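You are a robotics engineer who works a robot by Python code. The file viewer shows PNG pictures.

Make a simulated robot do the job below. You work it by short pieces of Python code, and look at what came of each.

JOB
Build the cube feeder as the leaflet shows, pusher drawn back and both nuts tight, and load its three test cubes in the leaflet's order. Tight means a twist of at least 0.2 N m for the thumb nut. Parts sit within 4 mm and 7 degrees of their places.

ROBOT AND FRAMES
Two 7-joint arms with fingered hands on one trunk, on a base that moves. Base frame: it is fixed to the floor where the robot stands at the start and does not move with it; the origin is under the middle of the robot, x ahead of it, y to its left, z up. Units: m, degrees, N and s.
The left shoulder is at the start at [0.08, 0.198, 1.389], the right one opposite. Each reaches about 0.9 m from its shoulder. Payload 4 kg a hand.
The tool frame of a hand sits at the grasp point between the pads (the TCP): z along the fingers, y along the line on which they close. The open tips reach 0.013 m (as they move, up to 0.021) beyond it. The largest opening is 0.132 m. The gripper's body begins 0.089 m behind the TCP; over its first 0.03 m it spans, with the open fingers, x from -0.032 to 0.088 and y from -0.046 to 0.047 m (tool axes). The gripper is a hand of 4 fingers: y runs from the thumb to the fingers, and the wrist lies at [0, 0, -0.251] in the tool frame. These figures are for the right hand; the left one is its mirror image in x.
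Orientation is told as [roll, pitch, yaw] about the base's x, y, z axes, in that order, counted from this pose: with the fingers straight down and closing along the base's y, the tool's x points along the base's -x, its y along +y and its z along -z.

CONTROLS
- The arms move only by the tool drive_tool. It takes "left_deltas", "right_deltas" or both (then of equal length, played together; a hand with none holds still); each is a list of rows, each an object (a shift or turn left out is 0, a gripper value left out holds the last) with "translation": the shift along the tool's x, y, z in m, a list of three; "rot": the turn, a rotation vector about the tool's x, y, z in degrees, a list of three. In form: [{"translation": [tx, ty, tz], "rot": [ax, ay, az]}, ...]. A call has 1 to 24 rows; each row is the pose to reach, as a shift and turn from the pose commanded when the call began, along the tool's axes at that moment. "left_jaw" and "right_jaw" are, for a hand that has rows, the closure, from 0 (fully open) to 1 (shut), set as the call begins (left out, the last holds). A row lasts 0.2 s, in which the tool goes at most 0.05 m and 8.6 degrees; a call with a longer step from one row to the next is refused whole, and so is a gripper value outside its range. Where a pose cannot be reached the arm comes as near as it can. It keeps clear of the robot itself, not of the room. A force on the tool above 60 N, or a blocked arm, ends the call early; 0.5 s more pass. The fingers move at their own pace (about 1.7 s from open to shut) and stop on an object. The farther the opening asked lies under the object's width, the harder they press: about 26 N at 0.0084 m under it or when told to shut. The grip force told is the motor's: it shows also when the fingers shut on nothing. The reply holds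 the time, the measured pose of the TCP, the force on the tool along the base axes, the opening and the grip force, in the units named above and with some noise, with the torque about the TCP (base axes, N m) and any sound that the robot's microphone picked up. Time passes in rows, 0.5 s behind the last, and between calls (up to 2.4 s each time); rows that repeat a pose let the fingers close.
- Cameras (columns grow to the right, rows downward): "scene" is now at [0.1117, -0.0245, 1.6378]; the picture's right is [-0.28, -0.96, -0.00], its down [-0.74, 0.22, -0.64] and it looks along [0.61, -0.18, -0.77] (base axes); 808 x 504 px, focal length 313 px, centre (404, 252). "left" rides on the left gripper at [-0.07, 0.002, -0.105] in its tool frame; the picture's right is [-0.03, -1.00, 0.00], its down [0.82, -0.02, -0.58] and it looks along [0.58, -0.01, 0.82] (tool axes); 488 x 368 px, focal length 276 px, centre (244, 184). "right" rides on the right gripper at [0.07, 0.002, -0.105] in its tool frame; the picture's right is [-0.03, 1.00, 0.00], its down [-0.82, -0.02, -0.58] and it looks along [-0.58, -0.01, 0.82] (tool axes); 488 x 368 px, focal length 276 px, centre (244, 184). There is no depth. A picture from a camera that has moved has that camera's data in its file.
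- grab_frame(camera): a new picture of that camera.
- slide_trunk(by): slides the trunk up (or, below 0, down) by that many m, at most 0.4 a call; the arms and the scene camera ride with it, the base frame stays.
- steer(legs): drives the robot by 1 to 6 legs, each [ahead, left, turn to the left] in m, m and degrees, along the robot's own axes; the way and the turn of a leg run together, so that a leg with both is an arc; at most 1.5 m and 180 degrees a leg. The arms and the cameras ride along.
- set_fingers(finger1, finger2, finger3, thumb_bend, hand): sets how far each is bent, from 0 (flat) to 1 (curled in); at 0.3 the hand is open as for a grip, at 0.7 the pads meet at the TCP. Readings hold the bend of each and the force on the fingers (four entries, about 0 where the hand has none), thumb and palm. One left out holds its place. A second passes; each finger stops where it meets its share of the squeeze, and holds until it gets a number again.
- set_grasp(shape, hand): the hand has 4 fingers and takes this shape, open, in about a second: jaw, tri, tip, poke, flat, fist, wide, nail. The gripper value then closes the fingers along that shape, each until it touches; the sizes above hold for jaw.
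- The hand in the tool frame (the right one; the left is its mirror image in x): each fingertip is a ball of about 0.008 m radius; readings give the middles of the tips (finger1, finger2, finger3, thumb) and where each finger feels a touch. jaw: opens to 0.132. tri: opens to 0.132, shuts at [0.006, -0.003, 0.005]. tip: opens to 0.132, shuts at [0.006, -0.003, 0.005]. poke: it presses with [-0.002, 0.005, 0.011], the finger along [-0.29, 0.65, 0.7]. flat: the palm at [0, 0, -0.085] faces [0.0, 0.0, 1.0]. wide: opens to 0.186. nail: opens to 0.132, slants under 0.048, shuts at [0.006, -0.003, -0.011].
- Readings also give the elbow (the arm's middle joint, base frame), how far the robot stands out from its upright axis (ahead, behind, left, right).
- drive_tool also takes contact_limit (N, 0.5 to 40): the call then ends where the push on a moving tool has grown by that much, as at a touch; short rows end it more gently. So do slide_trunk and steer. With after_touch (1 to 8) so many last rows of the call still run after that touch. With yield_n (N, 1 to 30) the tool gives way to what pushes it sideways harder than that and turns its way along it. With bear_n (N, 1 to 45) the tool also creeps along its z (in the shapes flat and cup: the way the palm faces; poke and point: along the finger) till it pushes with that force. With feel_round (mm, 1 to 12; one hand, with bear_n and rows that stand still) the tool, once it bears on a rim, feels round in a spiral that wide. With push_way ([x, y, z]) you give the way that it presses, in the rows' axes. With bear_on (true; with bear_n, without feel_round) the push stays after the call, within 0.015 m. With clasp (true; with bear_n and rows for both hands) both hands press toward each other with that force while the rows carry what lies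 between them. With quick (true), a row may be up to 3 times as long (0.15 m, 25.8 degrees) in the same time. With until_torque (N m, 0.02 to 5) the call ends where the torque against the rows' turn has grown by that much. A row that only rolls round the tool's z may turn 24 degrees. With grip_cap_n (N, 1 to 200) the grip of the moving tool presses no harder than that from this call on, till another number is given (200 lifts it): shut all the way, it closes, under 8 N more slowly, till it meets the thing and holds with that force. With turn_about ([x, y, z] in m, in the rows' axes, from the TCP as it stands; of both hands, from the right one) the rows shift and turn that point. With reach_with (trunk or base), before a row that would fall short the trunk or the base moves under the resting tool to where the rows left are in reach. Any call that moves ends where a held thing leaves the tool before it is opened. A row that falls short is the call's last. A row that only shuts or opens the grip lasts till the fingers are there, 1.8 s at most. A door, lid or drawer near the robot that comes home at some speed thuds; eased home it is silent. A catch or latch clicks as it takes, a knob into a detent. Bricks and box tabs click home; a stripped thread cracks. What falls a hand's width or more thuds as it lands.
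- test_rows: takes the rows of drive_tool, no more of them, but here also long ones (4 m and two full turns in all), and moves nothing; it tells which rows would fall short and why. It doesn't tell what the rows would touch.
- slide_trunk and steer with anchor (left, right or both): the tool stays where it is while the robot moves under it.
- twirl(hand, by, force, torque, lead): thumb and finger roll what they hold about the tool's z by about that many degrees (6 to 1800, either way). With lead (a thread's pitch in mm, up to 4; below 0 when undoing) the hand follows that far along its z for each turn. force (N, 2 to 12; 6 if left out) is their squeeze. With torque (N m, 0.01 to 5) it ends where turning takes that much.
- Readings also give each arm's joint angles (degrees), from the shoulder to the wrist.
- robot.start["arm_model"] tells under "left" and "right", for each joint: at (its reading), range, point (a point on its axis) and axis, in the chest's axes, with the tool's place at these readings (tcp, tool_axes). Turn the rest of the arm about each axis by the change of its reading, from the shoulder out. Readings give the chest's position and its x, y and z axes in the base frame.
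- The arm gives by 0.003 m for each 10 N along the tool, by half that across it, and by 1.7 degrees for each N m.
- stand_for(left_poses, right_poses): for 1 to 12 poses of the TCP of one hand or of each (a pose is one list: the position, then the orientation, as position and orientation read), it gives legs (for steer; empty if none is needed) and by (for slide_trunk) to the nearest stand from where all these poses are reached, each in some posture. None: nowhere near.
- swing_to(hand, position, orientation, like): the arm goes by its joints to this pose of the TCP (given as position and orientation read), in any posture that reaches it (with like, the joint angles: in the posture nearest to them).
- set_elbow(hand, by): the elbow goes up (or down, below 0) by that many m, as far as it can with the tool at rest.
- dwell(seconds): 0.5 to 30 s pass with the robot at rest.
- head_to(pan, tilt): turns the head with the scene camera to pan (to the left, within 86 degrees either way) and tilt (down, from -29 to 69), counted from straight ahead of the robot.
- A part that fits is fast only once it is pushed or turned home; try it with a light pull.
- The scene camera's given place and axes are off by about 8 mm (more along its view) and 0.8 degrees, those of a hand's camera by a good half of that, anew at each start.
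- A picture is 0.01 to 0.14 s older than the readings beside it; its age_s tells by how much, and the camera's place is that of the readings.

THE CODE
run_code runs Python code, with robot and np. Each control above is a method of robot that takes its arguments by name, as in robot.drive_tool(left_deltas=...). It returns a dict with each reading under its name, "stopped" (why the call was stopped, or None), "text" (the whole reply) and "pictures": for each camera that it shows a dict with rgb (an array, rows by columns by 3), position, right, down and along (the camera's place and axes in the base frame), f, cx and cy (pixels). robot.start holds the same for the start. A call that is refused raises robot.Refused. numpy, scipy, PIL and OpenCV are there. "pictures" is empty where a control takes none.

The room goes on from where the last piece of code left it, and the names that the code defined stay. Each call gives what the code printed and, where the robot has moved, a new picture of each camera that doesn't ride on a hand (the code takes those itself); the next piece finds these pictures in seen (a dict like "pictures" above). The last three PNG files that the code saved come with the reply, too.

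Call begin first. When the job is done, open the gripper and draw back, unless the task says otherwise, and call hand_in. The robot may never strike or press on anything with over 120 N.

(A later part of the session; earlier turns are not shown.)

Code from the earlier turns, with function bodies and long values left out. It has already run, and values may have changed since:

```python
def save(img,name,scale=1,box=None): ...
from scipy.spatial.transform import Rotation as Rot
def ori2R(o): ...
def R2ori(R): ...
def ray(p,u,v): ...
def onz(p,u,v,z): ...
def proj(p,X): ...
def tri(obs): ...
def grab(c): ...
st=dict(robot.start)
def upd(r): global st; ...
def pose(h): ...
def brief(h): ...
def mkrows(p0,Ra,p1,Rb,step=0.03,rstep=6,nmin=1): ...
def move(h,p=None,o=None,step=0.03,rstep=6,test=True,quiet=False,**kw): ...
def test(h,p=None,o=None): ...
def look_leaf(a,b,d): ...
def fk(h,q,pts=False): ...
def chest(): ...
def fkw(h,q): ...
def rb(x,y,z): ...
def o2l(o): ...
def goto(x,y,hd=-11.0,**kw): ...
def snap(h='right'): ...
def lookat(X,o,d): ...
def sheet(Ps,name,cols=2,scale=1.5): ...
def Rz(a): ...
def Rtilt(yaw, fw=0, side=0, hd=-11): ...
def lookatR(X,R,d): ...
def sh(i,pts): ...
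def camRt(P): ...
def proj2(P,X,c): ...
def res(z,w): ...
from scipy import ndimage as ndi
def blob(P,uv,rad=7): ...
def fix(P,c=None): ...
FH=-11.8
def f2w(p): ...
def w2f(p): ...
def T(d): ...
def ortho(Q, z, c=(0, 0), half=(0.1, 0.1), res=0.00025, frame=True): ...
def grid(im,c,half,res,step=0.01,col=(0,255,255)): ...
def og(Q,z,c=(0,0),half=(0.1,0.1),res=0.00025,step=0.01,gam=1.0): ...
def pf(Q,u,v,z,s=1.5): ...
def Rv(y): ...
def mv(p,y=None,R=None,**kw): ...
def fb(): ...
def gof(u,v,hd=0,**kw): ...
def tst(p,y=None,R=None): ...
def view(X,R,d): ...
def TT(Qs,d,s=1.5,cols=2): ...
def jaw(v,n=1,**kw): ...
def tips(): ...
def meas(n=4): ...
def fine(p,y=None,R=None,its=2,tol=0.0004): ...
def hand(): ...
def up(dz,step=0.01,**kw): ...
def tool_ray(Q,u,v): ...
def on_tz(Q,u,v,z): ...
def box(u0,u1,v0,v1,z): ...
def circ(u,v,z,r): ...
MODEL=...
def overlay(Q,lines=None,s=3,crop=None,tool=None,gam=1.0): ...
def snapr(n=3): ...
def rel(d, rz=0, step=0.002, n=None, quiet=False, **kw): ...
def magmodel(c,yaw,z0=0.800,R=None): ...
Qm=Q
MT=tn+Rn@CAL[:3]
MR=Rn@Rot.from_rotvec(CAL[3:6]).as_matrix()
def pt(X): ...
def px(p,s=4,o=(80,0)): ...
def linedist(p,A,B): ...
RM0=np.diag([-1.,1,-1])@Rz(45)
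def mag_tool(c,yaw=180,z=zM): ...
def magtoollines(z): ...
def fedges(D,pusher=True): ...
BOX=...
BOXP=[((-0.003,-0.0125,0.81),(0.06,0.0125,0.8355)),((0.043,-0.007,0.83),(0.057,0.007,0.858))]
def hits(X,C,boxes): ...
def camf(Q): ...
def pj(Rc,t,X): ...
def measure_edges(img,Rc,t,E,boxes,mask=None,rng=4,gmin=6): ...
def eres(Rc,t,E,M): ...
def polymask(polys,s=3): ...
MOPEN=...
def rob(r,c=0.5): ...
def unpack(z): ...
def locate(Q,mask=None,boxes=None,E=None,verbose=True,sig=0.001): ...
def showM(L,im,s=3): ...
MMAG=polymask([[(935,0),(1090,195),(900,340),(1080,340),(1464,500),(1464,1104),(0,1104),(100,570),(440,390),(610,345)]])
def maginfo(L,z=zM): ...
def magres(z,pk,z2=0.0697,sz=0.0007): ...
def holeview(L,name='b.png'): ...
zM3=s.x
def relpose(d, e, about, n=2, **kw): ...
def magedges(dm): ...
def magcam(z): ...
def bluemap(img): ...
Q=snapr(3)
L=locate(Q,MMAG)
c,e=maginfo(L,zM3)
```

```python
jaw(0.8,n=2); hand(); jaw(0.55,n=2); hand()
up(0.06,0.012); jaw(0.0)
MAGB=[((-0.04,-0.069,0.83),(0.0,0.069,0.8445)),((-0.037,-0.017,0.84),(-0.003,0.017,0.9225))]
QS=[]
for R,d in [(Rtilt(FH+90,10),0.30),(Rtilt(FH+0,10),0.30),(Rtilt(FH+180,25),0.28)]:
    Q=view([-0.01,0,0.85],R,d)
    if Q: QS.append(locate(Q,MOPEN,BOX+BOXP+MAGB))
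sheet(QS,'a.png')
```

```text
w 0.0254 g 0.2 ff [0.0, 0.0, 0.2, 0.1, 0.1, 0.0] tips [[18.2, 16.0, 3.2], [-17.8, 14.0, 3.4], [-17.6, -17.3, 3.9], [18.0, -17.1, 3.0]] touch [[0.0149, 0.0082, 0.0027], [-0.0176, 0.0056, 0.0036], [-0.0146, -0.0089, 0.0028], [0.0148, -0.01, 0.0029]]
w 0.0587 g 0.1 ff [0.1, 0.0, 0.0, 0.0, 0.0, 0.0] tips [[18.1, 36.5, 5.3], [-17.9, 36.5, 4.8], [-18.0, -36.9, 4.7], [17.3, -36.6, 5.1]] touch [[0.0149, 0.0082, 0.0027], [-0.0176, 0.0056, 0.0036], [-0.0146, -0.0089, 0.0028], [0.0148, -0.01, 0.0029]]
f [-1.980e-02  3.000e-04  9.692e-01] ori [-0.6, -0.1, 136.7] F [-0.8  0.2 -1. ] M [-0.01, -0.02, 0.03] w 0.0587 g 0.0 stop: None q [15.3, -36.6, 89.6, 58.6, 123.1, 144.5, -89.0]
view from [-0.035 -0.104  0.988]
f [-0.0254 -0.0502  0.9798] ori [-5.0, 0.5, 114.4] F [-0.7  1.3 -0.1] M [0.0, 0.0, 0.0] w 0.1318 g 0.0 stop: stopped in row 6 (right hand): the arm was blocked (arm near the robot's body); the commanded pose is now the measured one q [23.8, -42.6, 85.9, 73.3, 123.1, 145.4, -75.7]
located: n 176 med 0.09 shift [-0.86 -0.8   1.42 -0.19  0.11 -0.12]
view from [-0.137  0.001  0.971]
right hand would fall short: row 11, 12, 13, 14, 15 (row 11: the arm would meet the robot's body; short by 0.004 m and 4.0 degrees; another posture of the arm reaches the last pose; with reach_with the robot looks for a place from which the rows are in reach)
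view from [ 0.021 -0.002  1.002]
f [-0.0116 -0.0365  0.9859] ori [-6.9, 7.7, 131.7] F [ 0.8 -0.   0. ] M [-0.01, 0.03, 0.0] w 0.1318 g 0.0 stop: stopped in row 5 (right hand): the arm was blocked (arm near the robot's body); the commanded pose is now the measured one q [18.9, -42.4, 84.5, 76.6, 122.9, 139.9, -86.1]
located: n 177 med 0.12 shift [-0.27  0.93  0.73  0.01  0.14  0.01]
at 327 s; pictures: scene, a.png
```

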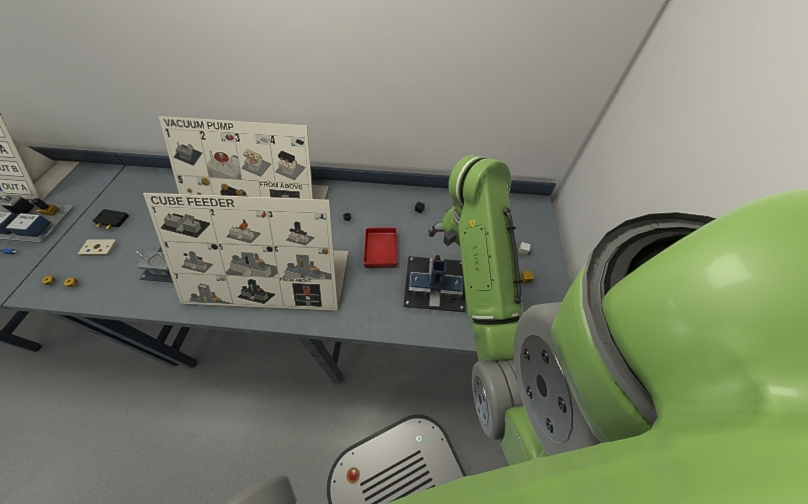

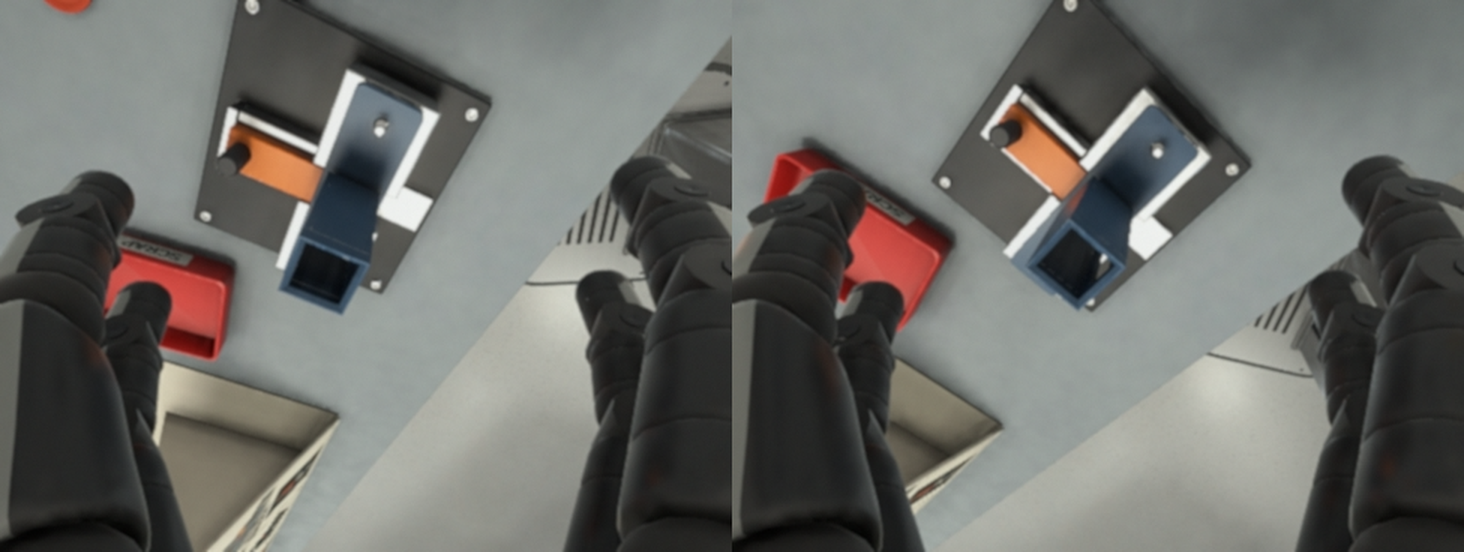

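```python
gof(-0.575,0.04,30,anchor='right'); fb()
r=upd(robot.slide_trunk(by=0.03)); print(st['chest position']); fb()
NUT2=np.array([0.0833,-0.154,0.8158])
mv([0.06,-0.15,0.99],90)
QN=[]
for R,d in [(Rv(90),0.20),(Rtilt(FH+0,35),0.20),(Rv(0),0.20)]:
    Q=view(NUT2-[0,0,0.008],R,d)
    if Q: QN.append(Q)
save(np.hstack([(255*(q['rgb'][144:224,204:284]/255.)**0.5) for q in QN]),'a.png',6)
```

```text
base [0.0848, -0.0439, 18.3] None [0.0854, -0.0422, 1.3422]
base f [-0.57   0.039  0.   ]
f [-0.0118 -0.0374  0.9858] ori [-6.8, 7.6, 131.6] F [ 0.  -0.1  0.5] M [0.0, 0.01, 0.01] w 0.1318 g 0.0 stop: None q [20.6, -31.1, 82.3, 67.0, 124.1, 138.7, -86.8]
[0.0834, -0.0419, 1.3693]
f [-0.0114 -0.0371  1.0162] ori [-6.9, 7.6, 131.7] F [ 0.3 -0.4  0.8] M [0.01, -0.02, -0.03] w 0.1318 g 0.1 stop: None q [20.5, -31.3, 83.0, 66.7, 123.9, 139.0, -87.0]
f [ 0.0601 -0.1496  0.9906] ori [0.1, 0.2, 90.0] F [0.  0.3 0.4] M [0.01, 0.04, 0.04] w 0.1318 g 0.0 stop: None q [37.3, 0.6, 65.5, 44.9, 122.7, 144.1, -64.3]
view from [ 0.083 -0.2    0.867]
f [ 0.0847 -0.1999  0.8632] ori [0.1, -0.1, 90.0] F [-0.9  0.3  0.1] M [0.03, 0.01, 0.01] w 0.1318 g 0.0 stop: None q [42.8, 13.6, 37.3, 43.6, 141.2, 116.3, -51.4]
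view from [ 0.012 -0.154  0.83 ]
right hand would fall short: row 9, 10, 11, 12 (row 9: joint 3, 5 at its end (1 is at the shoulder); short by 0.004 m and 4.0 degrees; another posture of the arm reaches the last pose; with reach_with the robot looks for a place from which the rows are in reach)
view from [ 0.037 -0.154  0.867]
f [ 0.0368 -0.1537  0.8638] ori [0.1, 0.0, -0.1] F [-0.4 -0.6  0.3] M [0.01, 0.0, 0.01] w 0.1318 g 0.1 stop: None q [38.2, 2.6, 34.9, 64.2, 135.0, 127.1, 36.9]
at 340 s; pictures: scene, a.png
```

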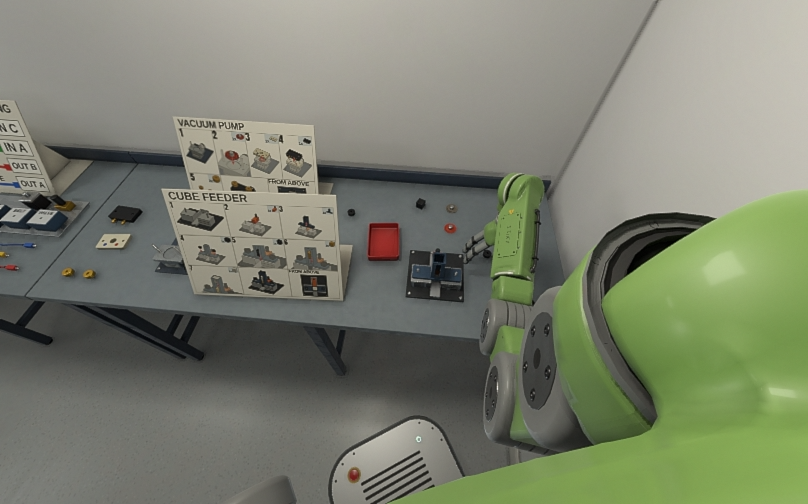

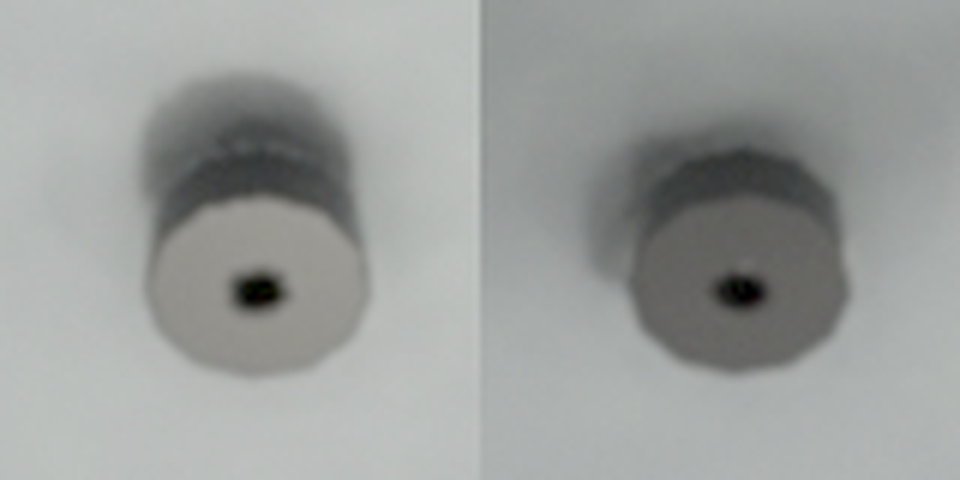

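```python
print(TT(QN,{0:(204+258/6,144+291/6),1:(488+204+(740-480)/6,144+291/6)},s=1))
mv([0.083,-0.154,0.90],60)
upd(robot.set_grasp(shape='nail',hand='right')); ims=[]
for v in (0.5,0.65,0.75,0.85,0.93,1.0):
    jaw(v,grip_cap_n=200); print(v,st['right_width'],st['right_bend'],(tips()*1000).round(1).tolist())
    if v in(0.75,0.93): ims.append(grab('right'))
upd(robot.set_grasp(shape='tip',hand='right')); jaw(0.8)
try:
    r=upd(robot.twirl(hand='right',by=60,force=4)); print(r['text']); ims.append(grab('right'))
except robot.Refused as e: print('refused',e)
sheet(ims,'a.png')
```

```text
(array([ 0.0843, -0.1542,  0.8154]), 1.2)
f [ 0.0828 -0.1542  0.902 ] ori [-0.1, 0.3, 60.1] F [ 0.3 -0.9  0.1] M [0.0, 0.02, 0.01] w 0.1318 g 0.0 stop: None q [37.3, 10.5, 40.5, 50.1, 135.1, 126.2, -21.9]
0.5 0.0665 [0.54, 0.54, 0.54, 0.45] [[18.1, 36.5, 1.7], [-18.3, 36.8, 0.9], [-18.7, -36.4, 1.2], [17.7, -39.2, 2.2]]
0.65 0.0477 [0.6, 0.6, 0.6, 0.43] [[17.4, 31.3, -11.2], [-17.8, 31.5, -10.6], [-17.7, -30.5, -11.4], [17.8, -30.0, -11.0]]
0.75 0.0309 [0.65, 0.65, 0.65, 0.49] [[18.0, 24.1, -10.9], [-17.9, 24.6, -11.0], [-18.2, -24.0, -11.4], [18.2, -24.4, -10.7]]
0.85 0.0175 [0.7, 0.7, 0.7, 0.54] [[18.5, 17.5, -11.2], [-18.4, 17.8, -10.5], [-18.2, -17.0, -11.1], [17.3, -16.6, -10.6]]
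0.93 0.0079 [0.74, 0.75, 0.75, 0.58] [[17.2, 9.2, -13.3], [-17.9, 8.9, -12.1], [-17.6, -9.3, -13.0], [17.6, -11.0, -11.4]]
1.0 0.0 [0.76, 0.76, 0.76, 0.86] [[17.5, 6.2, -11.8], [-18.1, 6.0, -12.2], [-17.7, -5.8, -11.9], [18.1, -4.8, -12.5]]
clock: 358.6
left_position: [-0.0677, 0.569, 0.9707]
left_orientation: [0.1, -25.1, 108.4]
left_contact_force: [0.8, -0.1, 0.3]
left_mean force: [-0.04, -0.09, 0.17]
left_moment: [-0.01, 0.02, -0.05]
left_width: 0.1317
left_grip_force: 0.0
left_shape: jaw
left_bend: [0.3, 0.3, 0.3, 0.3]
left_finger forces: [0.1, 0.1, 0.0, 0.1, 0.0, 0.1]
left_fingertips: [[-0.0179, 0.0742, 0.0049], [0.018, 0.0738, 0.0045], [0.0182, -0.0741, 0.0053], [-0.0175, -0.0738, 0.0043]]
left_joint angles: [95.4, -29.7, 60.6, 84.0, 37.6, -109.6, 120.6]
left_elbow: [0.0851, 0.201, 1.1045]
right_position: [0.6846, -0.3663, 0.9019]
right_orientation: [-0.1, 0.3, 48.3]
right_contact_force: [-0.1, 0.4, 0.1]
right_mean force: [0.1, -0.05, -0.05]
right_moment: [0.02, 0.02, -0.01]
right_width: 0.0002
right_grip_force: 3.9
right_shape: tip
right_bend: [0.7, 0.71, 0.71, 0.7]
right_finger forces: [0.0, 0.0, 0.0, 0.0, 0.0, 0.0]
right_fingertips: [[0.0183, 0.007, 0.0061], [-0.0185, 0.0064, 0.006], [-0.0184, -0.0062, 0.0062], [0.0182, -0.0055, 0.0068]]
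right_joint angles: [37.3, 10.5, 40.5, 50.1, 135.1, 126.2, -21.9]
right_elbow: [0.3967, -0.2657, 1.1298]
trunk travel left (down, up): [-0.782, 0.058]
robot x, y, heading: [0.0848, -0.0439, 18.3]
stands out: [0.523, 0.275, 0.66, 0.552]
chest position: [0.0836, -0.0411, 1.3729]
chest axes: [[0.9494, 0.3139, -0.0012], [-0.3139, 0.9494, 0.0002], [0.0012, 0.0002, 1.0]]
head pan, tilt: [-24.9, 55.0]
stops so far: 2
fingers rolled: 0.0
strokes: 0
stopped: the jaws are shut, and hold nothing
at 359 s; pictures: scene, a.png
```

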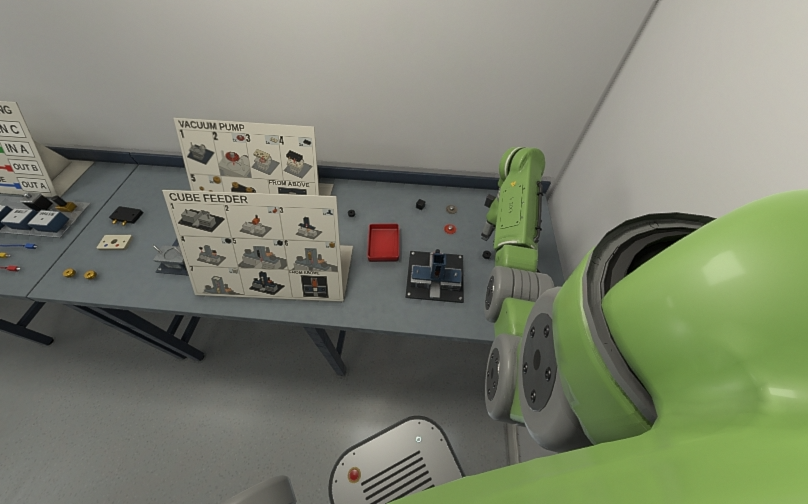

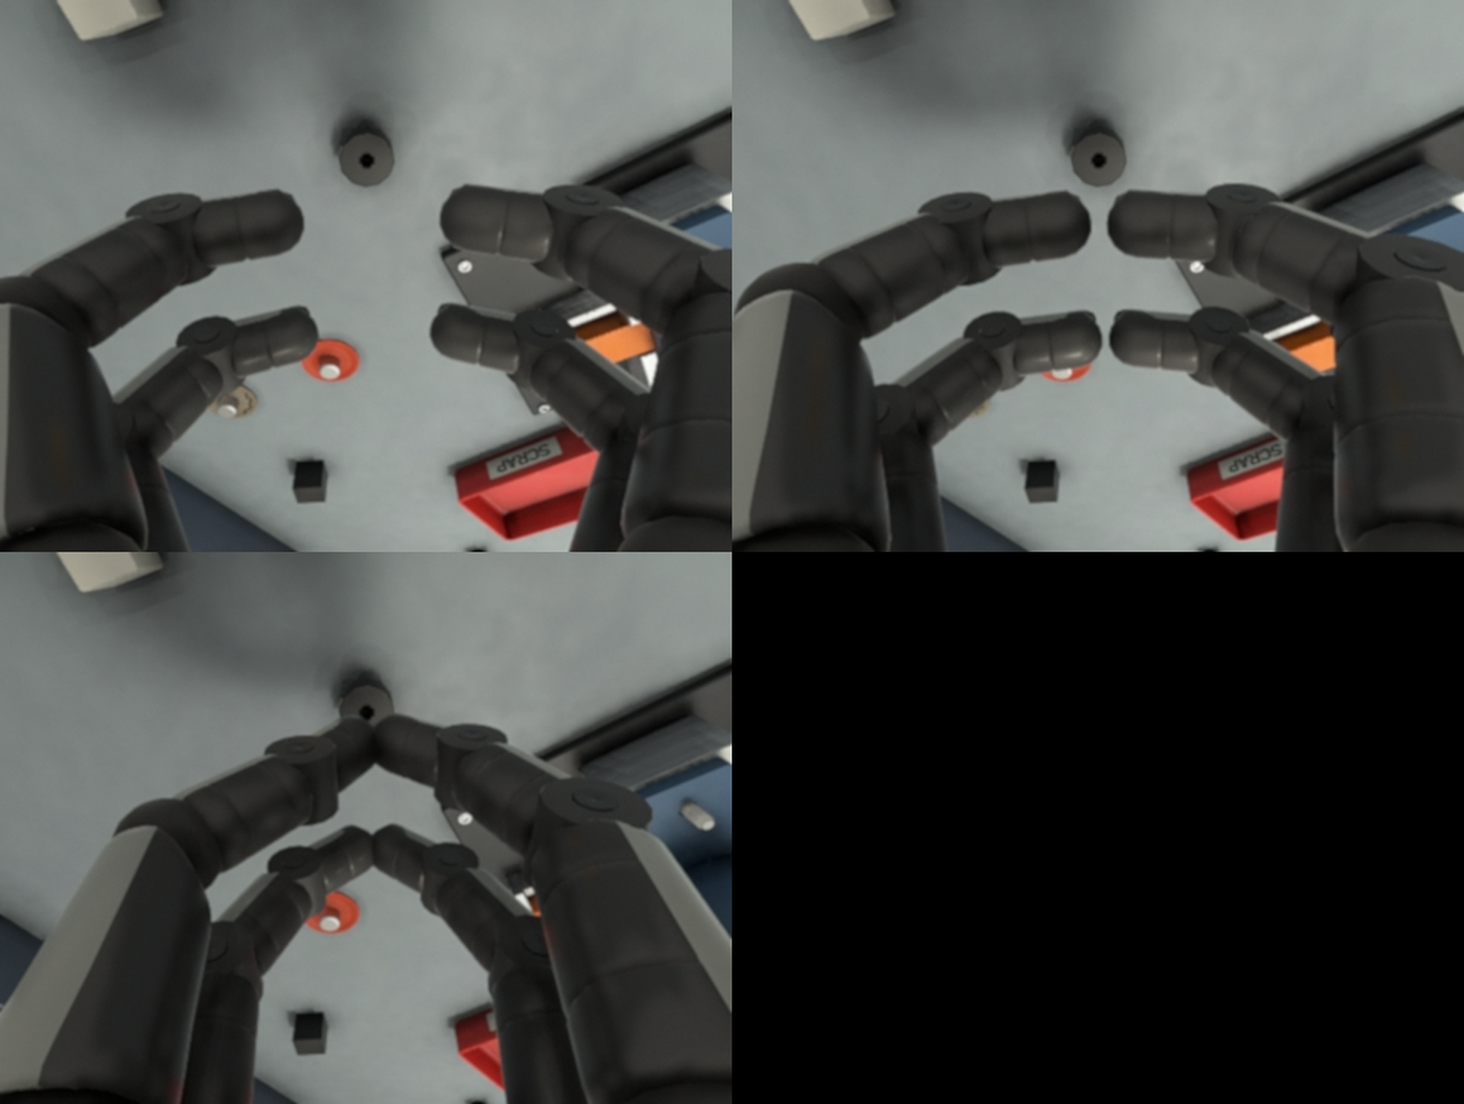

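```python
NUT2=np.array([0.0840,-0.1541,0.8155])
def dirv(y): return np.array([np.cos(np.radians(y)),np.sin(np.radians(y))])
NY=60
jaw(0.68)
G=NUT2[:2]+0.018*dirv(NY)
mv([*G,0.84],NY); mv([*G,0.822],NY,step=0.006)
Q=snapr(1)
def ptool(u,v,z):
    d=MR@np.array([(u-244)/276,(v-184)/276,1]); return MT+d*(z-MT[2])/d[2]
def darkspot(img,uv,rad=9):
    g=ndi.gaussian_filter(img.astype(float).mean(2),0.7); u,v=int(uv[0]),int(uv[1])
    sub=g[v-rad:v+rad+1,u-rad:u+rad+1]; iy,ix=np.unravel_index(sub.argmin(),sub.shape); u+=ix-rad; v+=iy-rad
    rad=11; sub=g[v-rad:v+rad+1,u-rad:u+rad+1]; yy,xx=np.mgrid[-rad:rad+1,-rad:rad+1]
    bg=np.median(sub[(xx**2+yy**2>80)&(xx**2+yy**2<125)]); lo=sub[rad,rad]
    w=np.clip((bg-sub)/(bg-lo)-0.35,0,0.3); lab,n=ndi.label(w>0); w=w*(lab==lab[rad,rad])
    return np.array([u+(w*xx).sum()/w.sum()+.5,v+(w*yy).sum()/w.sum()+.5])
h=darkspot(Q['rgb'],pt([0.018,0,0.0065])); print(h,ptool(*h,0.0065))
save((255*(Q['rgb']/255.)**0.6),'a.png',4,(120,40,380,240))
```

```text
f [ 0.0932 -0.1364  0.8414] ori [0.1, -0.3, 60.0] F [-0.   0.1  0.1] M [-0.02, 0.0, -0.01] w 0.0437 g 0.1 stop: None q [35.4, 16.6, 28.4, 46.6, 143.7, 111.9, -11.9]
f [ 0.0924 -0.1396  0.8211] ori [-0.1, 0.3, 60.0] F [-0.9  0.2  0. ] M [0.03, -0.05, -0.01] w 0.0437 g 0.0 stop: None q [35.5, 18.3, 25.1, 45.1, 145.5, 107.3, -9.7]
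[247.00985676 132.95416639] [ 0.01764543 -0.00070353  0.0065    ]
at 363 s; pictures: scene, a.png
```

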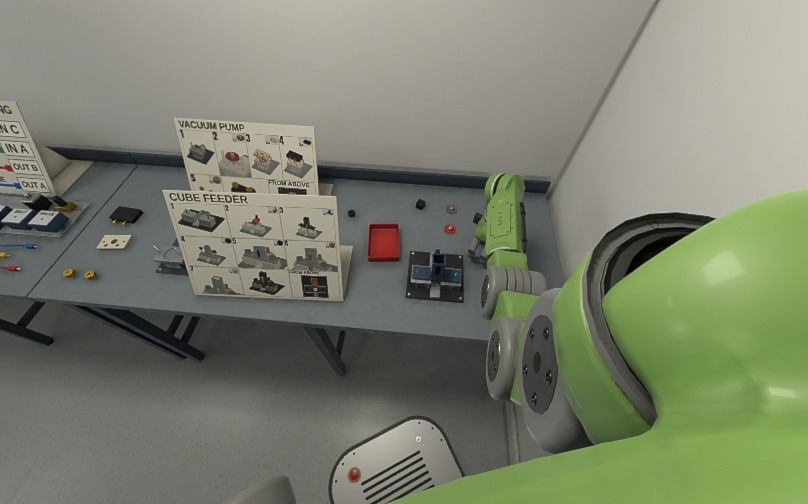

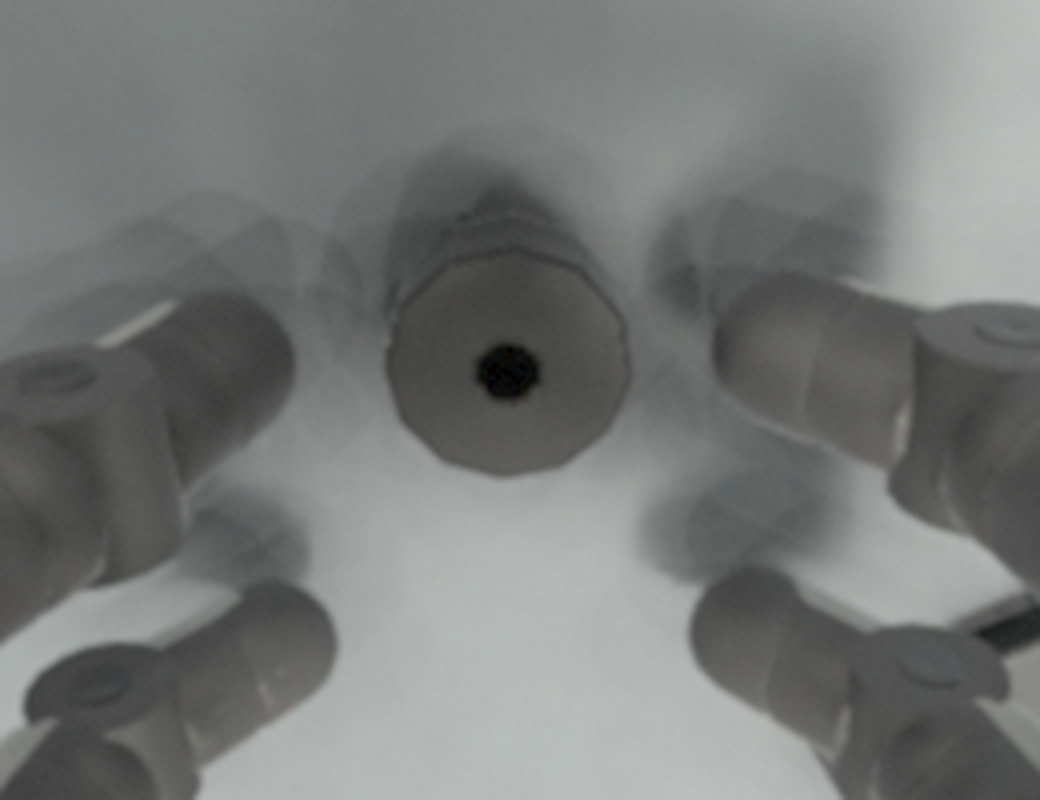

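```python
print(pt([0.018,0.030,0.005]),pt([0.018,-0.030,0.005]),np.array([782,340])/4+[120,40],np.array([228,358])/4+[120,40])
NA=[0.018,0,0.0]
relpose([0,0,0],[0,0,15],NA,n=3); NY=75
r=rel([0,0,-0.010],step=0.001,contact_limit=2.5); hand()
rel([0,0,0.001],n=1)
Q0=snapr(1)
jaw(0.76); r=jaw(1.0,n=4,grip_cap_n=6); hand(); fb()
Q1=snapr(1); hand()
def crop(Qs,name='a.png',box=(150,60,350,230),s=3.6,gam=0.6,cols=2):
    ims=[255*(q['rgb'][box[1]:box[3],box[0]:box[2]]/255.)**gam for q in Qs]
    while len(ims)%cols: ims.append(np.zeros_like(ims[0]))
    save(np.vstack([np.hstack(ims[i:i+cols]) for i in range(0,len(ims),cols)]),name,s)
crop([Q0,Q1])
```

```text
[321.77657366 132.31547634] [176.10887307 135.05074734] [315.5 125. ] [177.  129.5]
f [ 0.087  -0.1377  0.821 ] ori [0.0, 0.5, 74.9] F [-0.5  0.2 -0.7] M [-0.02, 0.0, -0.01] w 0.0437 g 0.1 stop: None q [35.3, 16.4, 27.2, 45.2, 145.3, 107.7, -24.4]
f [ 0.0892 -0.1375  0.8151] ori [0.0, 0.3, 74.6] F [-0.2 -0.5 -0.6] M [0.04, 0.02, 0.0] w 0.0436 g 0.1 stop: stopped in row 10 (right hand): the force on the tool changed by as much as was asked; the commanded pose now lies on the row's line, as far along as the tool got q [35.3, 17.1, 26.0, 44.6, 146.0, 106.2, -23.6]
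w 0.0436 g 0.1 ff [0.0, 0.1, 0.0, 0.0, 0.0, 0.0] tips [[17.0, 28.7, 5.2], [-18.3, 29.4, 5.0], [-17.6, -28.8, 4.8], [18.2, -30.8, 5.3]] touch [[0.0149, 0.0082, 0.0027], [-0.0176, 0.0056, 0.0036], [-0.0146, -0.0089, 0.0028], [0.0148, -0.01, 0.0029]]
f [ 0.089  -0.1386  0.815 ] ori [-0.1, 0.4, 74.6] F [-0.6  0.1 -0.3] M [0.02, -0.04, 0.01] w 0.0436 g 0.1 stop: None q [35.4, 17.0, 26.1, 44.7, 146.0, 106.3, -23.7]
w 0.014 g 6.5 ff [0.9, 0.0, 0.1, 0.0, 0.9, 0.0] tips [[18.9, 20.4, 5.3], [-17.5, 6.9, 6.1], [-18.1, -6.9, 4.2], [17.6, -19.5, 5.2]] touch [[0.0178, 0.0124, 0.0051], None, None, [0.0177, -0.0131, 0.0054]]
f [ 0.089  -0.1385  0.8153] ori [-0.1, 0.4, 74.6] F [ 0.  -0.5 -0.8] M [-0.03, -0.01, 0.0] w 0.014 g 6.5 stop: None q [35.4, 17.0, 26.1, 44.7, 145.9, 106.3, -23.8]
w 0.0123 g 6.3 ff [5.6, 0.1, 0.0, 0.0, 5.6, 0.0] tips [[17.6, 19.2, 5.0], [-17.9, 5.7, 5.9], [-17.3, -5.7, 5.1], [17.5, -18.4, 4.8]] touch [[0.0179, 0.0131, 0.0048], None, None, [0.0177, -0.0116, 0.0054]]
at 370 s; pictures: scene, a.png
```

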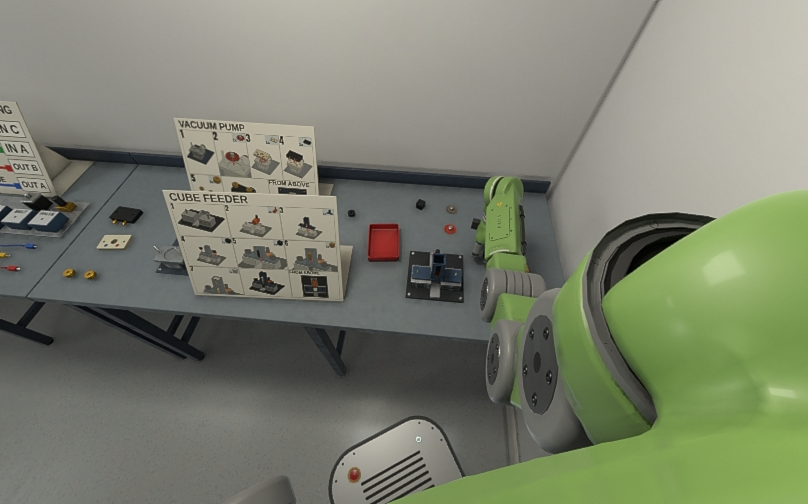

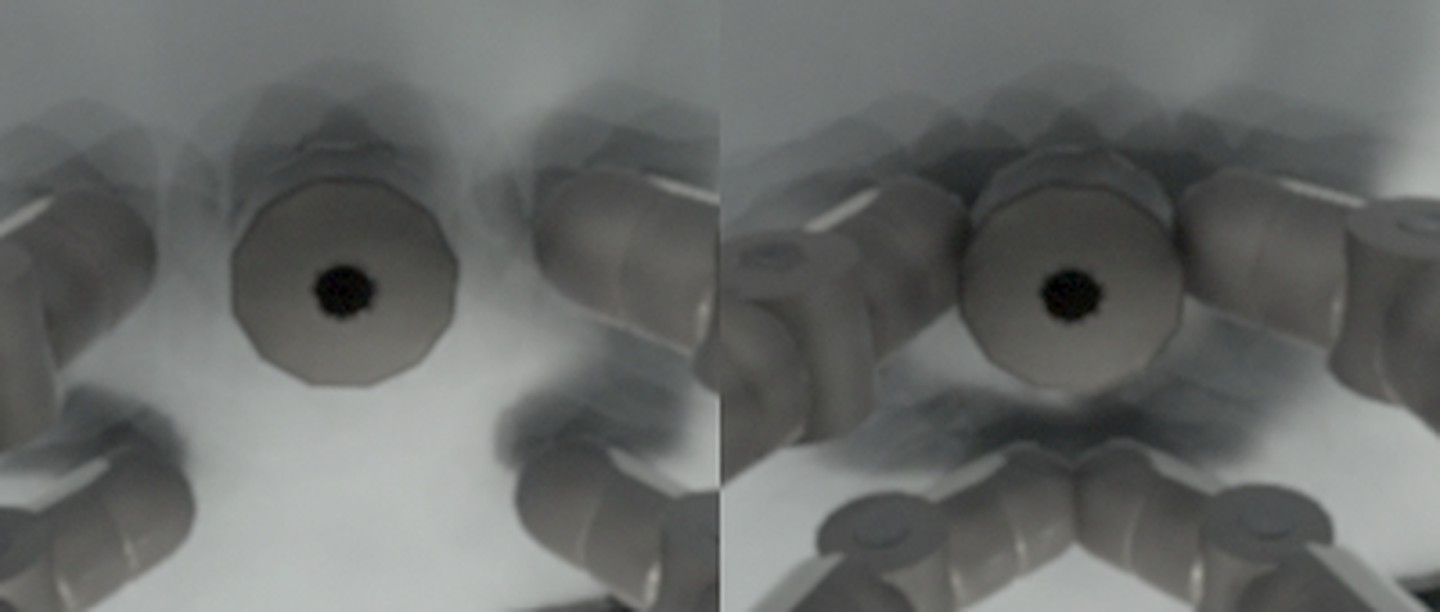

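```python
def rtext(r):
    print('\n'.join(l for l in r['text'].split('\n') if not l.startswith(('left_','trunk','robot x','stands','chest','head','right_elbow'))))
r=upd(robot.twirl(hand='right',by=40,force=5)); rtext(r)
Q2=snapr(1); crop([Q1,Q2],box=(130,40,370,240),s=3)
```

```text
clock: 376.3
right_position: [0.6941, -0.3519, 0.8154]
right_orientation: [0.0, 0.1, 23.3]
right_contact_force: [0.4, 0.4, 0.7]
right_mean force: [0.09, 0.12, -0.02]
right_moment: [0.03, 0.01, -0.01]
right_width: 0.0211
right_grip_force: 0.0
right_shape: tip
right_bend: [0.63, 0.64, 0.64, 0.64]
right_finger forces: [1.0, 0.0, 0.0, 0.0, 0.8, 0.1]
right_fingertips: [[0.018, 0.0201, 0.0068], [-0.0182, 0.0181, 0.0047], [-0.018, -0.0186, 0.0054], [0.0179, -0.0185, 0.0065]]
right_touch: [[0.0178, 0.0126, 0.0061], -, -, [0.0172, -0.0124, 0.0052]]
right_joint angles: [35.5, 18.2, 22.8, 47.7, 145.7, 107.5, 15.2]
stops so far: 2
fingers rolled: 40.0
strokes: 1
at 377 s; pictures: scene, a.png
```

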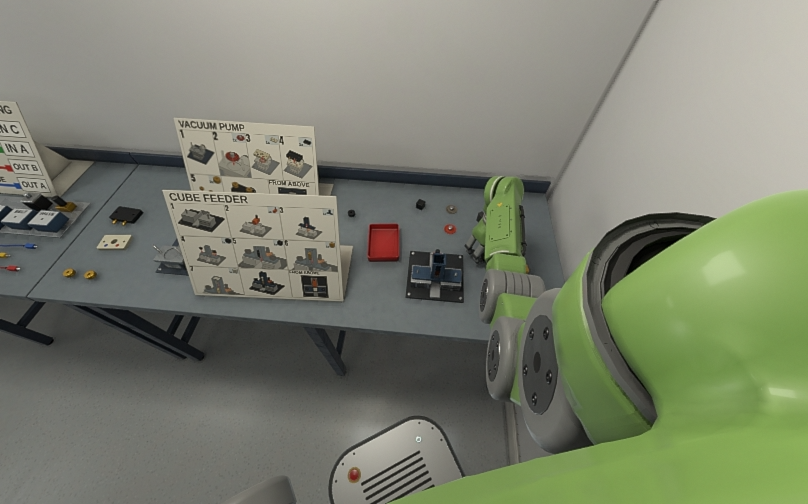

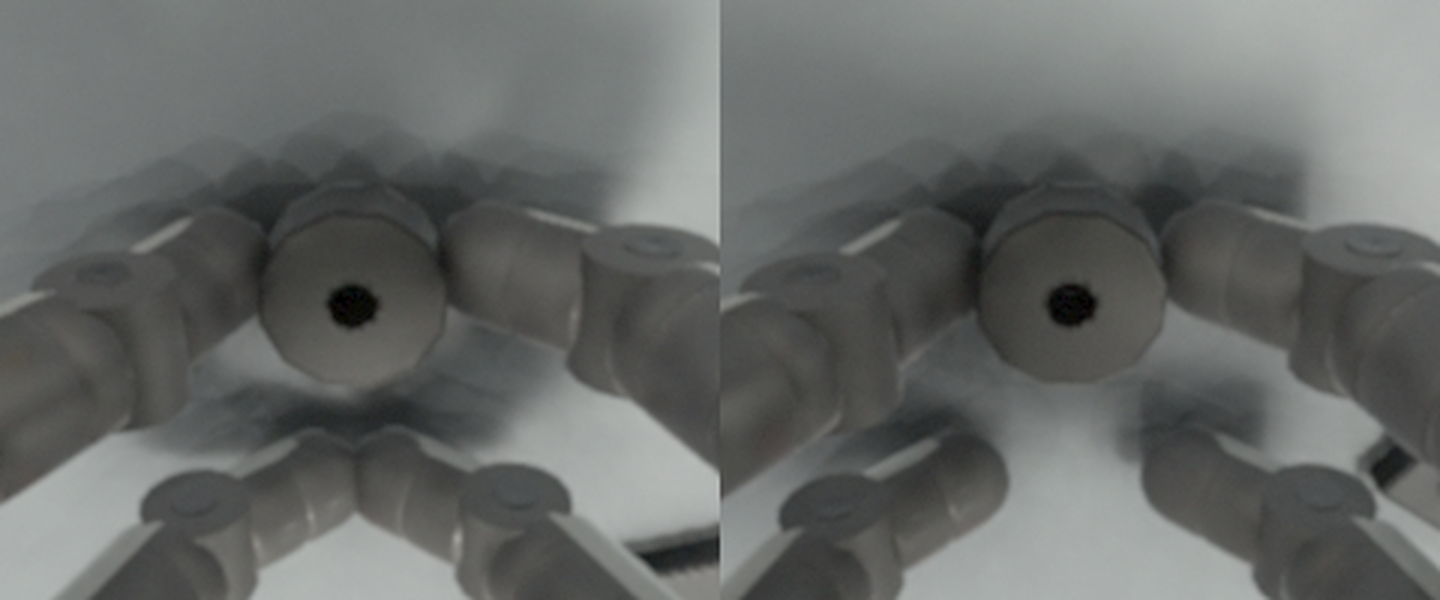

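```python
upd(robot.set_grasp(shape='jaw',hand='right')) if False else None
jaw(0.66); up(0.022,0.008)
upd(robot.set_grasp(shape='jaw',hand='right')); jaw(0.68)
p,R=pose('right'); n2=w2f(p+R@np.array([0.018,0,0])); print(n2)
NY=50
G=n2[:2]-0.018*dirv(NY)
mv([*G,0.838],NY,step=0.01)
mv([*G,0.823],NY,step=0.005)
Q=snapr(1); zt=Q['tcp'][2]-0.8157
h=darkspot(Q['rgb'],pt([-0.018,0,zt])); print(h,ptool(*h,zt))
crop([Q],box=(150,90,350,260),s=5,cols=1)
```

```text
f [ 0.0892 -0.1377  0.8383] ori [-0.1, 0.0, 35.1] F [-0.3 -0.2 -0.2] M [-0.03, -0.01, -0.01] w 0.0455 g 0.2 stop: None q [35.5, 16.2, 26.5, 49.7, 143.0, 112.8, 12.5]
[ 0.07333716 -0.14755433  0.83793142]
f [ 0.0616 -0.1618  0.8383] ori [-0.2, -0.3, 49.8] F [-0.3 -0.4 -1. ] M [-0.02, -0.01, 0.01] w 0.0422 g 0.1 stop: None q [38.8, 9.0, 31.6, 53.6, 141.9, 115.0, -6.6]
f [ 0.063  -0.1608  0.8216] ori [0.0, 0.0, 50.2] F [-0.6 -0.5  0. ] M [0.05, 0.0, -0.01] w 0.0422 g 0.1 stop: None q [38.7, 10.5, 28.9, 52.1, 143.7, 111.6, -5.1]
[245.81632478 201.05916377] [-0.01828957 -0.00177921  0.0059    ]
at 385 s; pictures: scene, a.png
```

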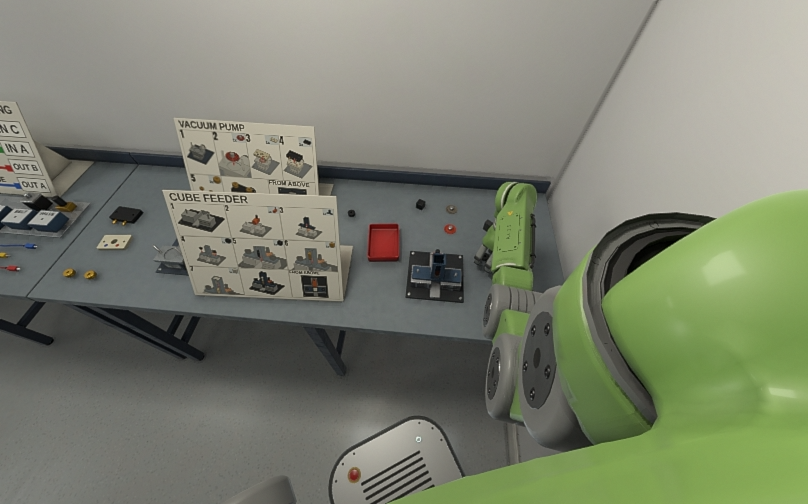

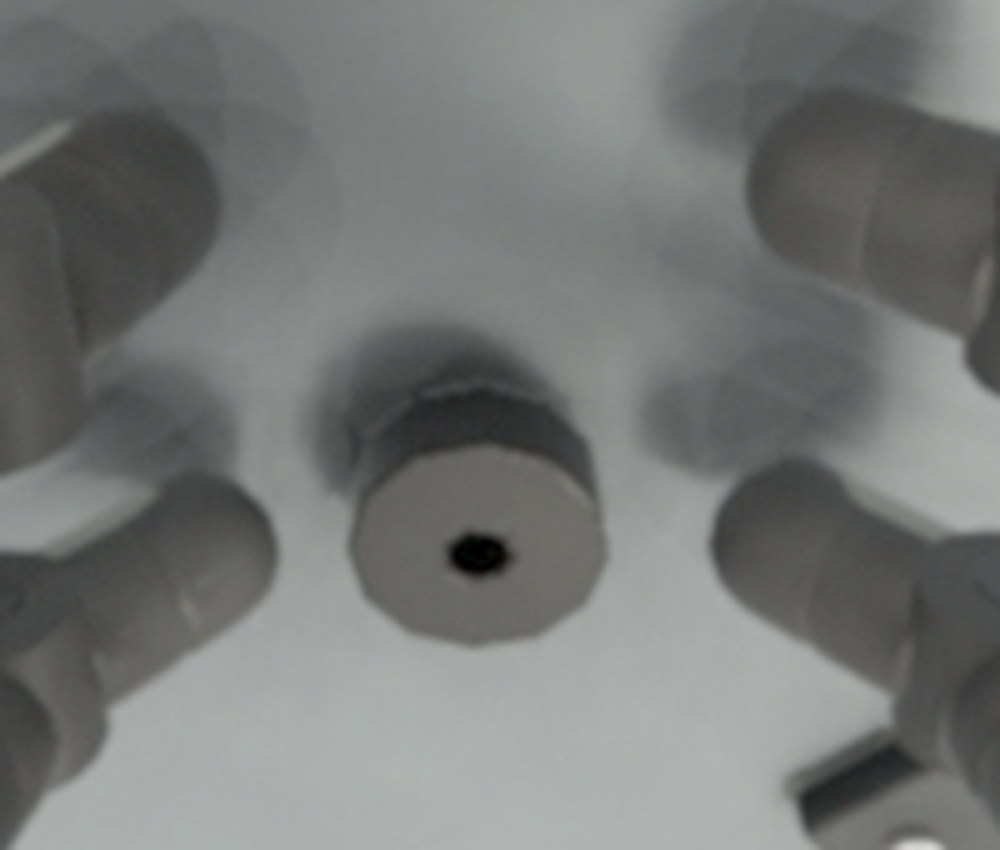

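```python
def trel(dt,rv=(0,0,0),n=1,about=None,quiet=False,**kw):
    dt=np.array(dt,float); rv=np.array(rv,float)
    if about is not None: kw['turn_about']=[float(x) for x in about]
    r=upd(robot.drive_tool(right_deltas=[{'translation':(dt*(i+1)/n).tolist(),'rot':(rv*(i+1)/n).tolist()} for i in range(n)],**kw))
    snd=[l for l in r['text'].split('\n') if 'sound' in l or 'heard' in l]
    if snd: print(snd)
    if not quiet: fb()
    return r
FA=[-0.018,0,0.005]
trel([-0.0002,-0.0014,0.002],[0,0,-15],n=3,about=FA)
r=rel([0,0,-0.008],step=0.001,contact_limit=2.5)
rel([0,0,0.0012],n=1)
Q0=snapr(1); zt=Q0['tcp'][2]-0.8157
h=darkspot(Q0['rgb'],pt([-0.018,0,zt])); print(h,ptool(*h,zt))
jaw(0.76); r=jaw(1.0,n=8,grip_cap_n=6); hand(); fb()
Q1=snapr(1); hand()
up(0.004,0.002); Q2=snapr(1); upd(robot.dwell(seconds=8)); Q3=snapr(1); hand()
for q in (Q1,Q2,Q3): print(darkspot(q['rgb'],pt([-0.018,0,0])))
crop([Q0,Q1,Q2,Q3],box=(170,130,330,260),s=4.4)
```

```text
f [ 0.0666 -0.1649  0.8191] ori [0.3, 0.2, 65.3] F [ 0.6 -0.2 -0.4] M [-0.01, 0.01, 0.0] w 0.0422 g 0.0 stop: None q [39.0, 12.0, 28.9, 49.3, 144.2, 110.3, -19.8]
f [ 0.0683 -0.1639  0.8151] ori [0.2, 0.2, 65.1] F [0.5 0.3 1.1] M [0.0, 0.01, -0.02] w 0.0422 g 0.0 stop: stopped in row 8 (right hand): the force on the tool changed by as much as was asked; the commanded pose now lies on the row's line, as far along as the tool got q [38.9, 12.4, 28.1, 49.0, 144.8, 109.1, -19.0]
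f [ 0.0682 -0.1639  0.8151] ori [0.3, 0.2, 65.1] F [ 0.4 -0.5 -0.5] M [-0.01, 0.02, -0.02] w 0.0422 g 0.1 stop: None q [38.9, 12.4, 28.1, 49.0, 144.8, 109.1, -19.0]
[247.77128929 208.13648342] [-0.0188539  -0.00088508  0.0012    ]
w 0.0069 g 5.8 ff [0.1, 5.6, 5.6, 0.1, 0.0, 0.0] tips [[18.7, 5.8, 3.9], [-17.6, 19.4, 5.3], [-18.3, -16.7, 4.6], [18.5, -5.9, 4.5]] touch [None, [-0.0181, 0.0138, 0.0047], [-0.0189, -0.0125, 0.005], None]
f [ 0.0671 -0.1632  0.8168] ori [0.3, 0.2, 65.1] F [ 0.  -0.1  1. ] M [-0.02, -0.01, -0.01] w 0.0069 g 5.8 stop: None q [38.9, 12.3, 28.3, 49.1, 144.7, 109.4, -19.1]
w 0.0069 g 5.8 ff [0.0, 5.5, 5.6, 0.0, 0.0, 0.1] tips [[18.7, 5.8, 3.9], [-17.6, 19.4, 5.3], [-18.3, -16.7, 4.6], [18.5, -5.9, 4.5]] touch [None, [-0.0173, 0.0137, 0.0051], [-0.0187, -0.0118, 0.0047], None]
f [ 0.0665 -0.1635  0.8198] ori [0.2, 0.2, 65.0] F [-0.5  0.2  1.8] M [0.0, -0.02, 0.0] w 0.0069 g 5.6 stop: None q [38.9, 11.9, 28.8, 49.5, 144.3, 110.2, -19.4]
w 0.0069 g 5.8 ff [0.1, 5.6, 5.6, 0.0, 0.1, 0.0] tips [[18.7, 5.8, 3.9], [-17.6, 19.4, 5.3], [-18.3, -16.7, 4.6], [18.5, -5.9, 4.5]] touch [None, [-0.0187, 0.0135, 0.0053], [-0.0185, -0.0119, 0.0045], None]
[251.29518317 208.96344215]
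[251.29893253 208.96881613]
[251.30933021 208.95730864]
at 406 s; pictures: scene, a.png
```

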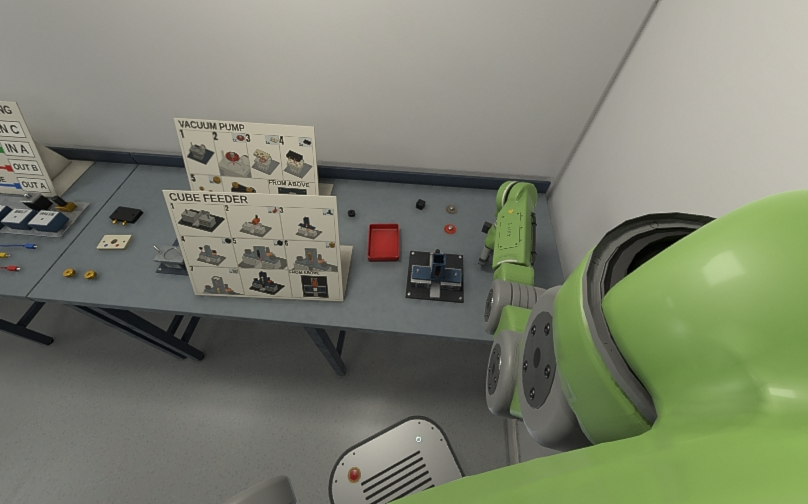

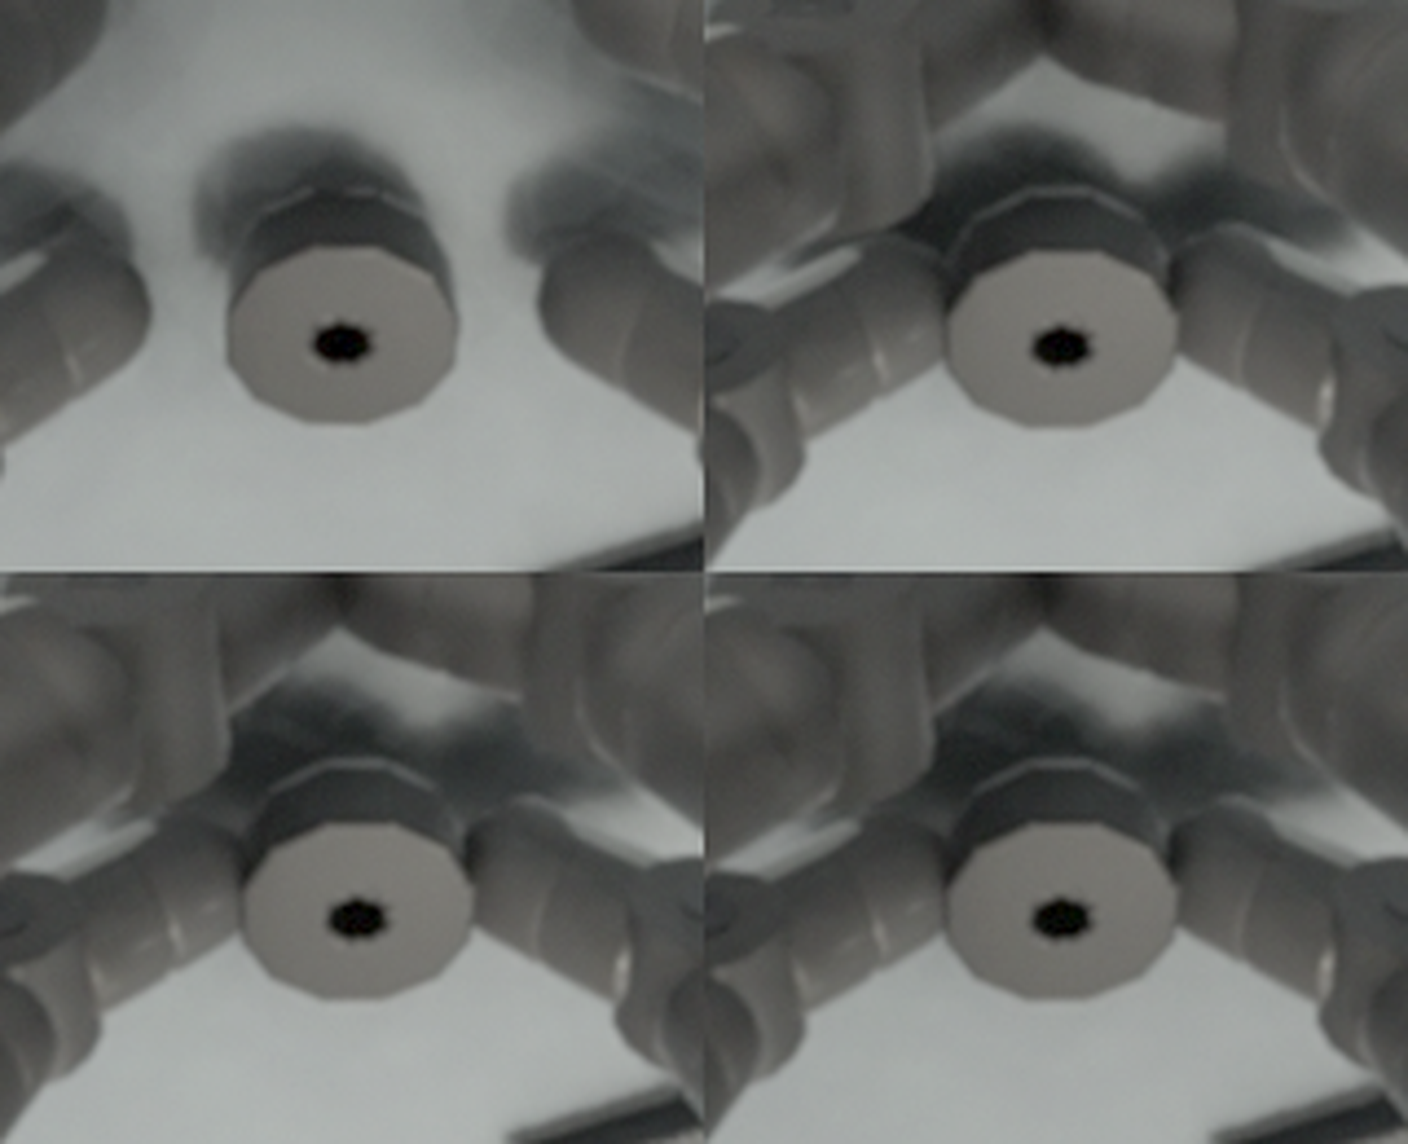

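```python
NT=ptool(251.3,208.96,0.0); print(NT)
up(0.07,0.008)
mv([-0.02,-0.11,0.89],90,step=0.015)
def nut_target(stud,y,z,NT):
    R=Rv(y); return w2f(f2w([stud[0],stud[1],z])-R@np.array([NT[0],NT[1],0]))
SR=(-0.0201,-0.0537); SL=(-0.0201,0.0539)
mv(nut_target(SR,90,0.885,NT),90,step=0.008)
Q=snapr(1); print(darkspot(Q['rgb'],pt([-0.018,0,0])))
MNF=polymask([[(0,600),(440,390),(640,325),(850,320),(1080,345),(1464,520),(1464,1104),(0,1104)]])
L=locate(Q,MNF,BOX+BOXP+MAGB)
def nutinfo(L,NT,stud):
    b=w2f(L['tcp']+L['R']@np.array([NT[0],NT[1],NT[2]+0.0157])); ax=Rz(FH).T@L['R'][:,2]
    print('nut bottom',np.round(b*1000,2),'off',np.round((b[:2]-stud)*1000,2),'tilt',np.round(np.degrees(ax[:2]),2)); return b
nutinfo(L,NT,SR)
save(showM(L,overlay(L,MODEL[:2]+MODEL[6:],s=3,gam=0.6)),'a.png')
```

```text
[-0.01837812  0.0007761   0.        ]
f [ 0.0668 -0.1629  0.889 ] ori [0.2, 0.2, 65.1] F [-0.1 -0.9 -1.2] M [-0.04, 0.0, 0.02] w 0.0069 g 6.2 stop: None q [38.8, 7.5, 40.2, 53.0, 135.5, 125.8, -28.2]
f [-0.0197 -0.1107  0.8916] ori [0.0, 0.3, 89.8] F [ 0.4 -0.3 -0.2] M [-0.02, 0.0, -0.02] w 0.0069 g 6.3 stop: None q [32.9, -17.2, 54.2, 67.7, 131.3, 132.1, -51.1]
f [-0.0206 -0.0723  0.8847] ori [0.1, -0.1, 90.2] F [ 0.2  0.  -0.6] M [-0.02, -0.02, 0.0] w 0.0069 g 6.0 stop: None q [27.4, -16.3, 52.1, 68.3, 132.4, 131.2, -45.3]
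[251.25111093 208.5094917 ]
located: n 9 med 0.05 shift [ 0.32 -0.   -0.13 -0.01 -0.03 -0.01]
nut bottom [-21.79 -52.76 869.07] off [-1.69  0.94] tilt [-0.17  0.16]
at 414 s; pictures: scene, a.png
```

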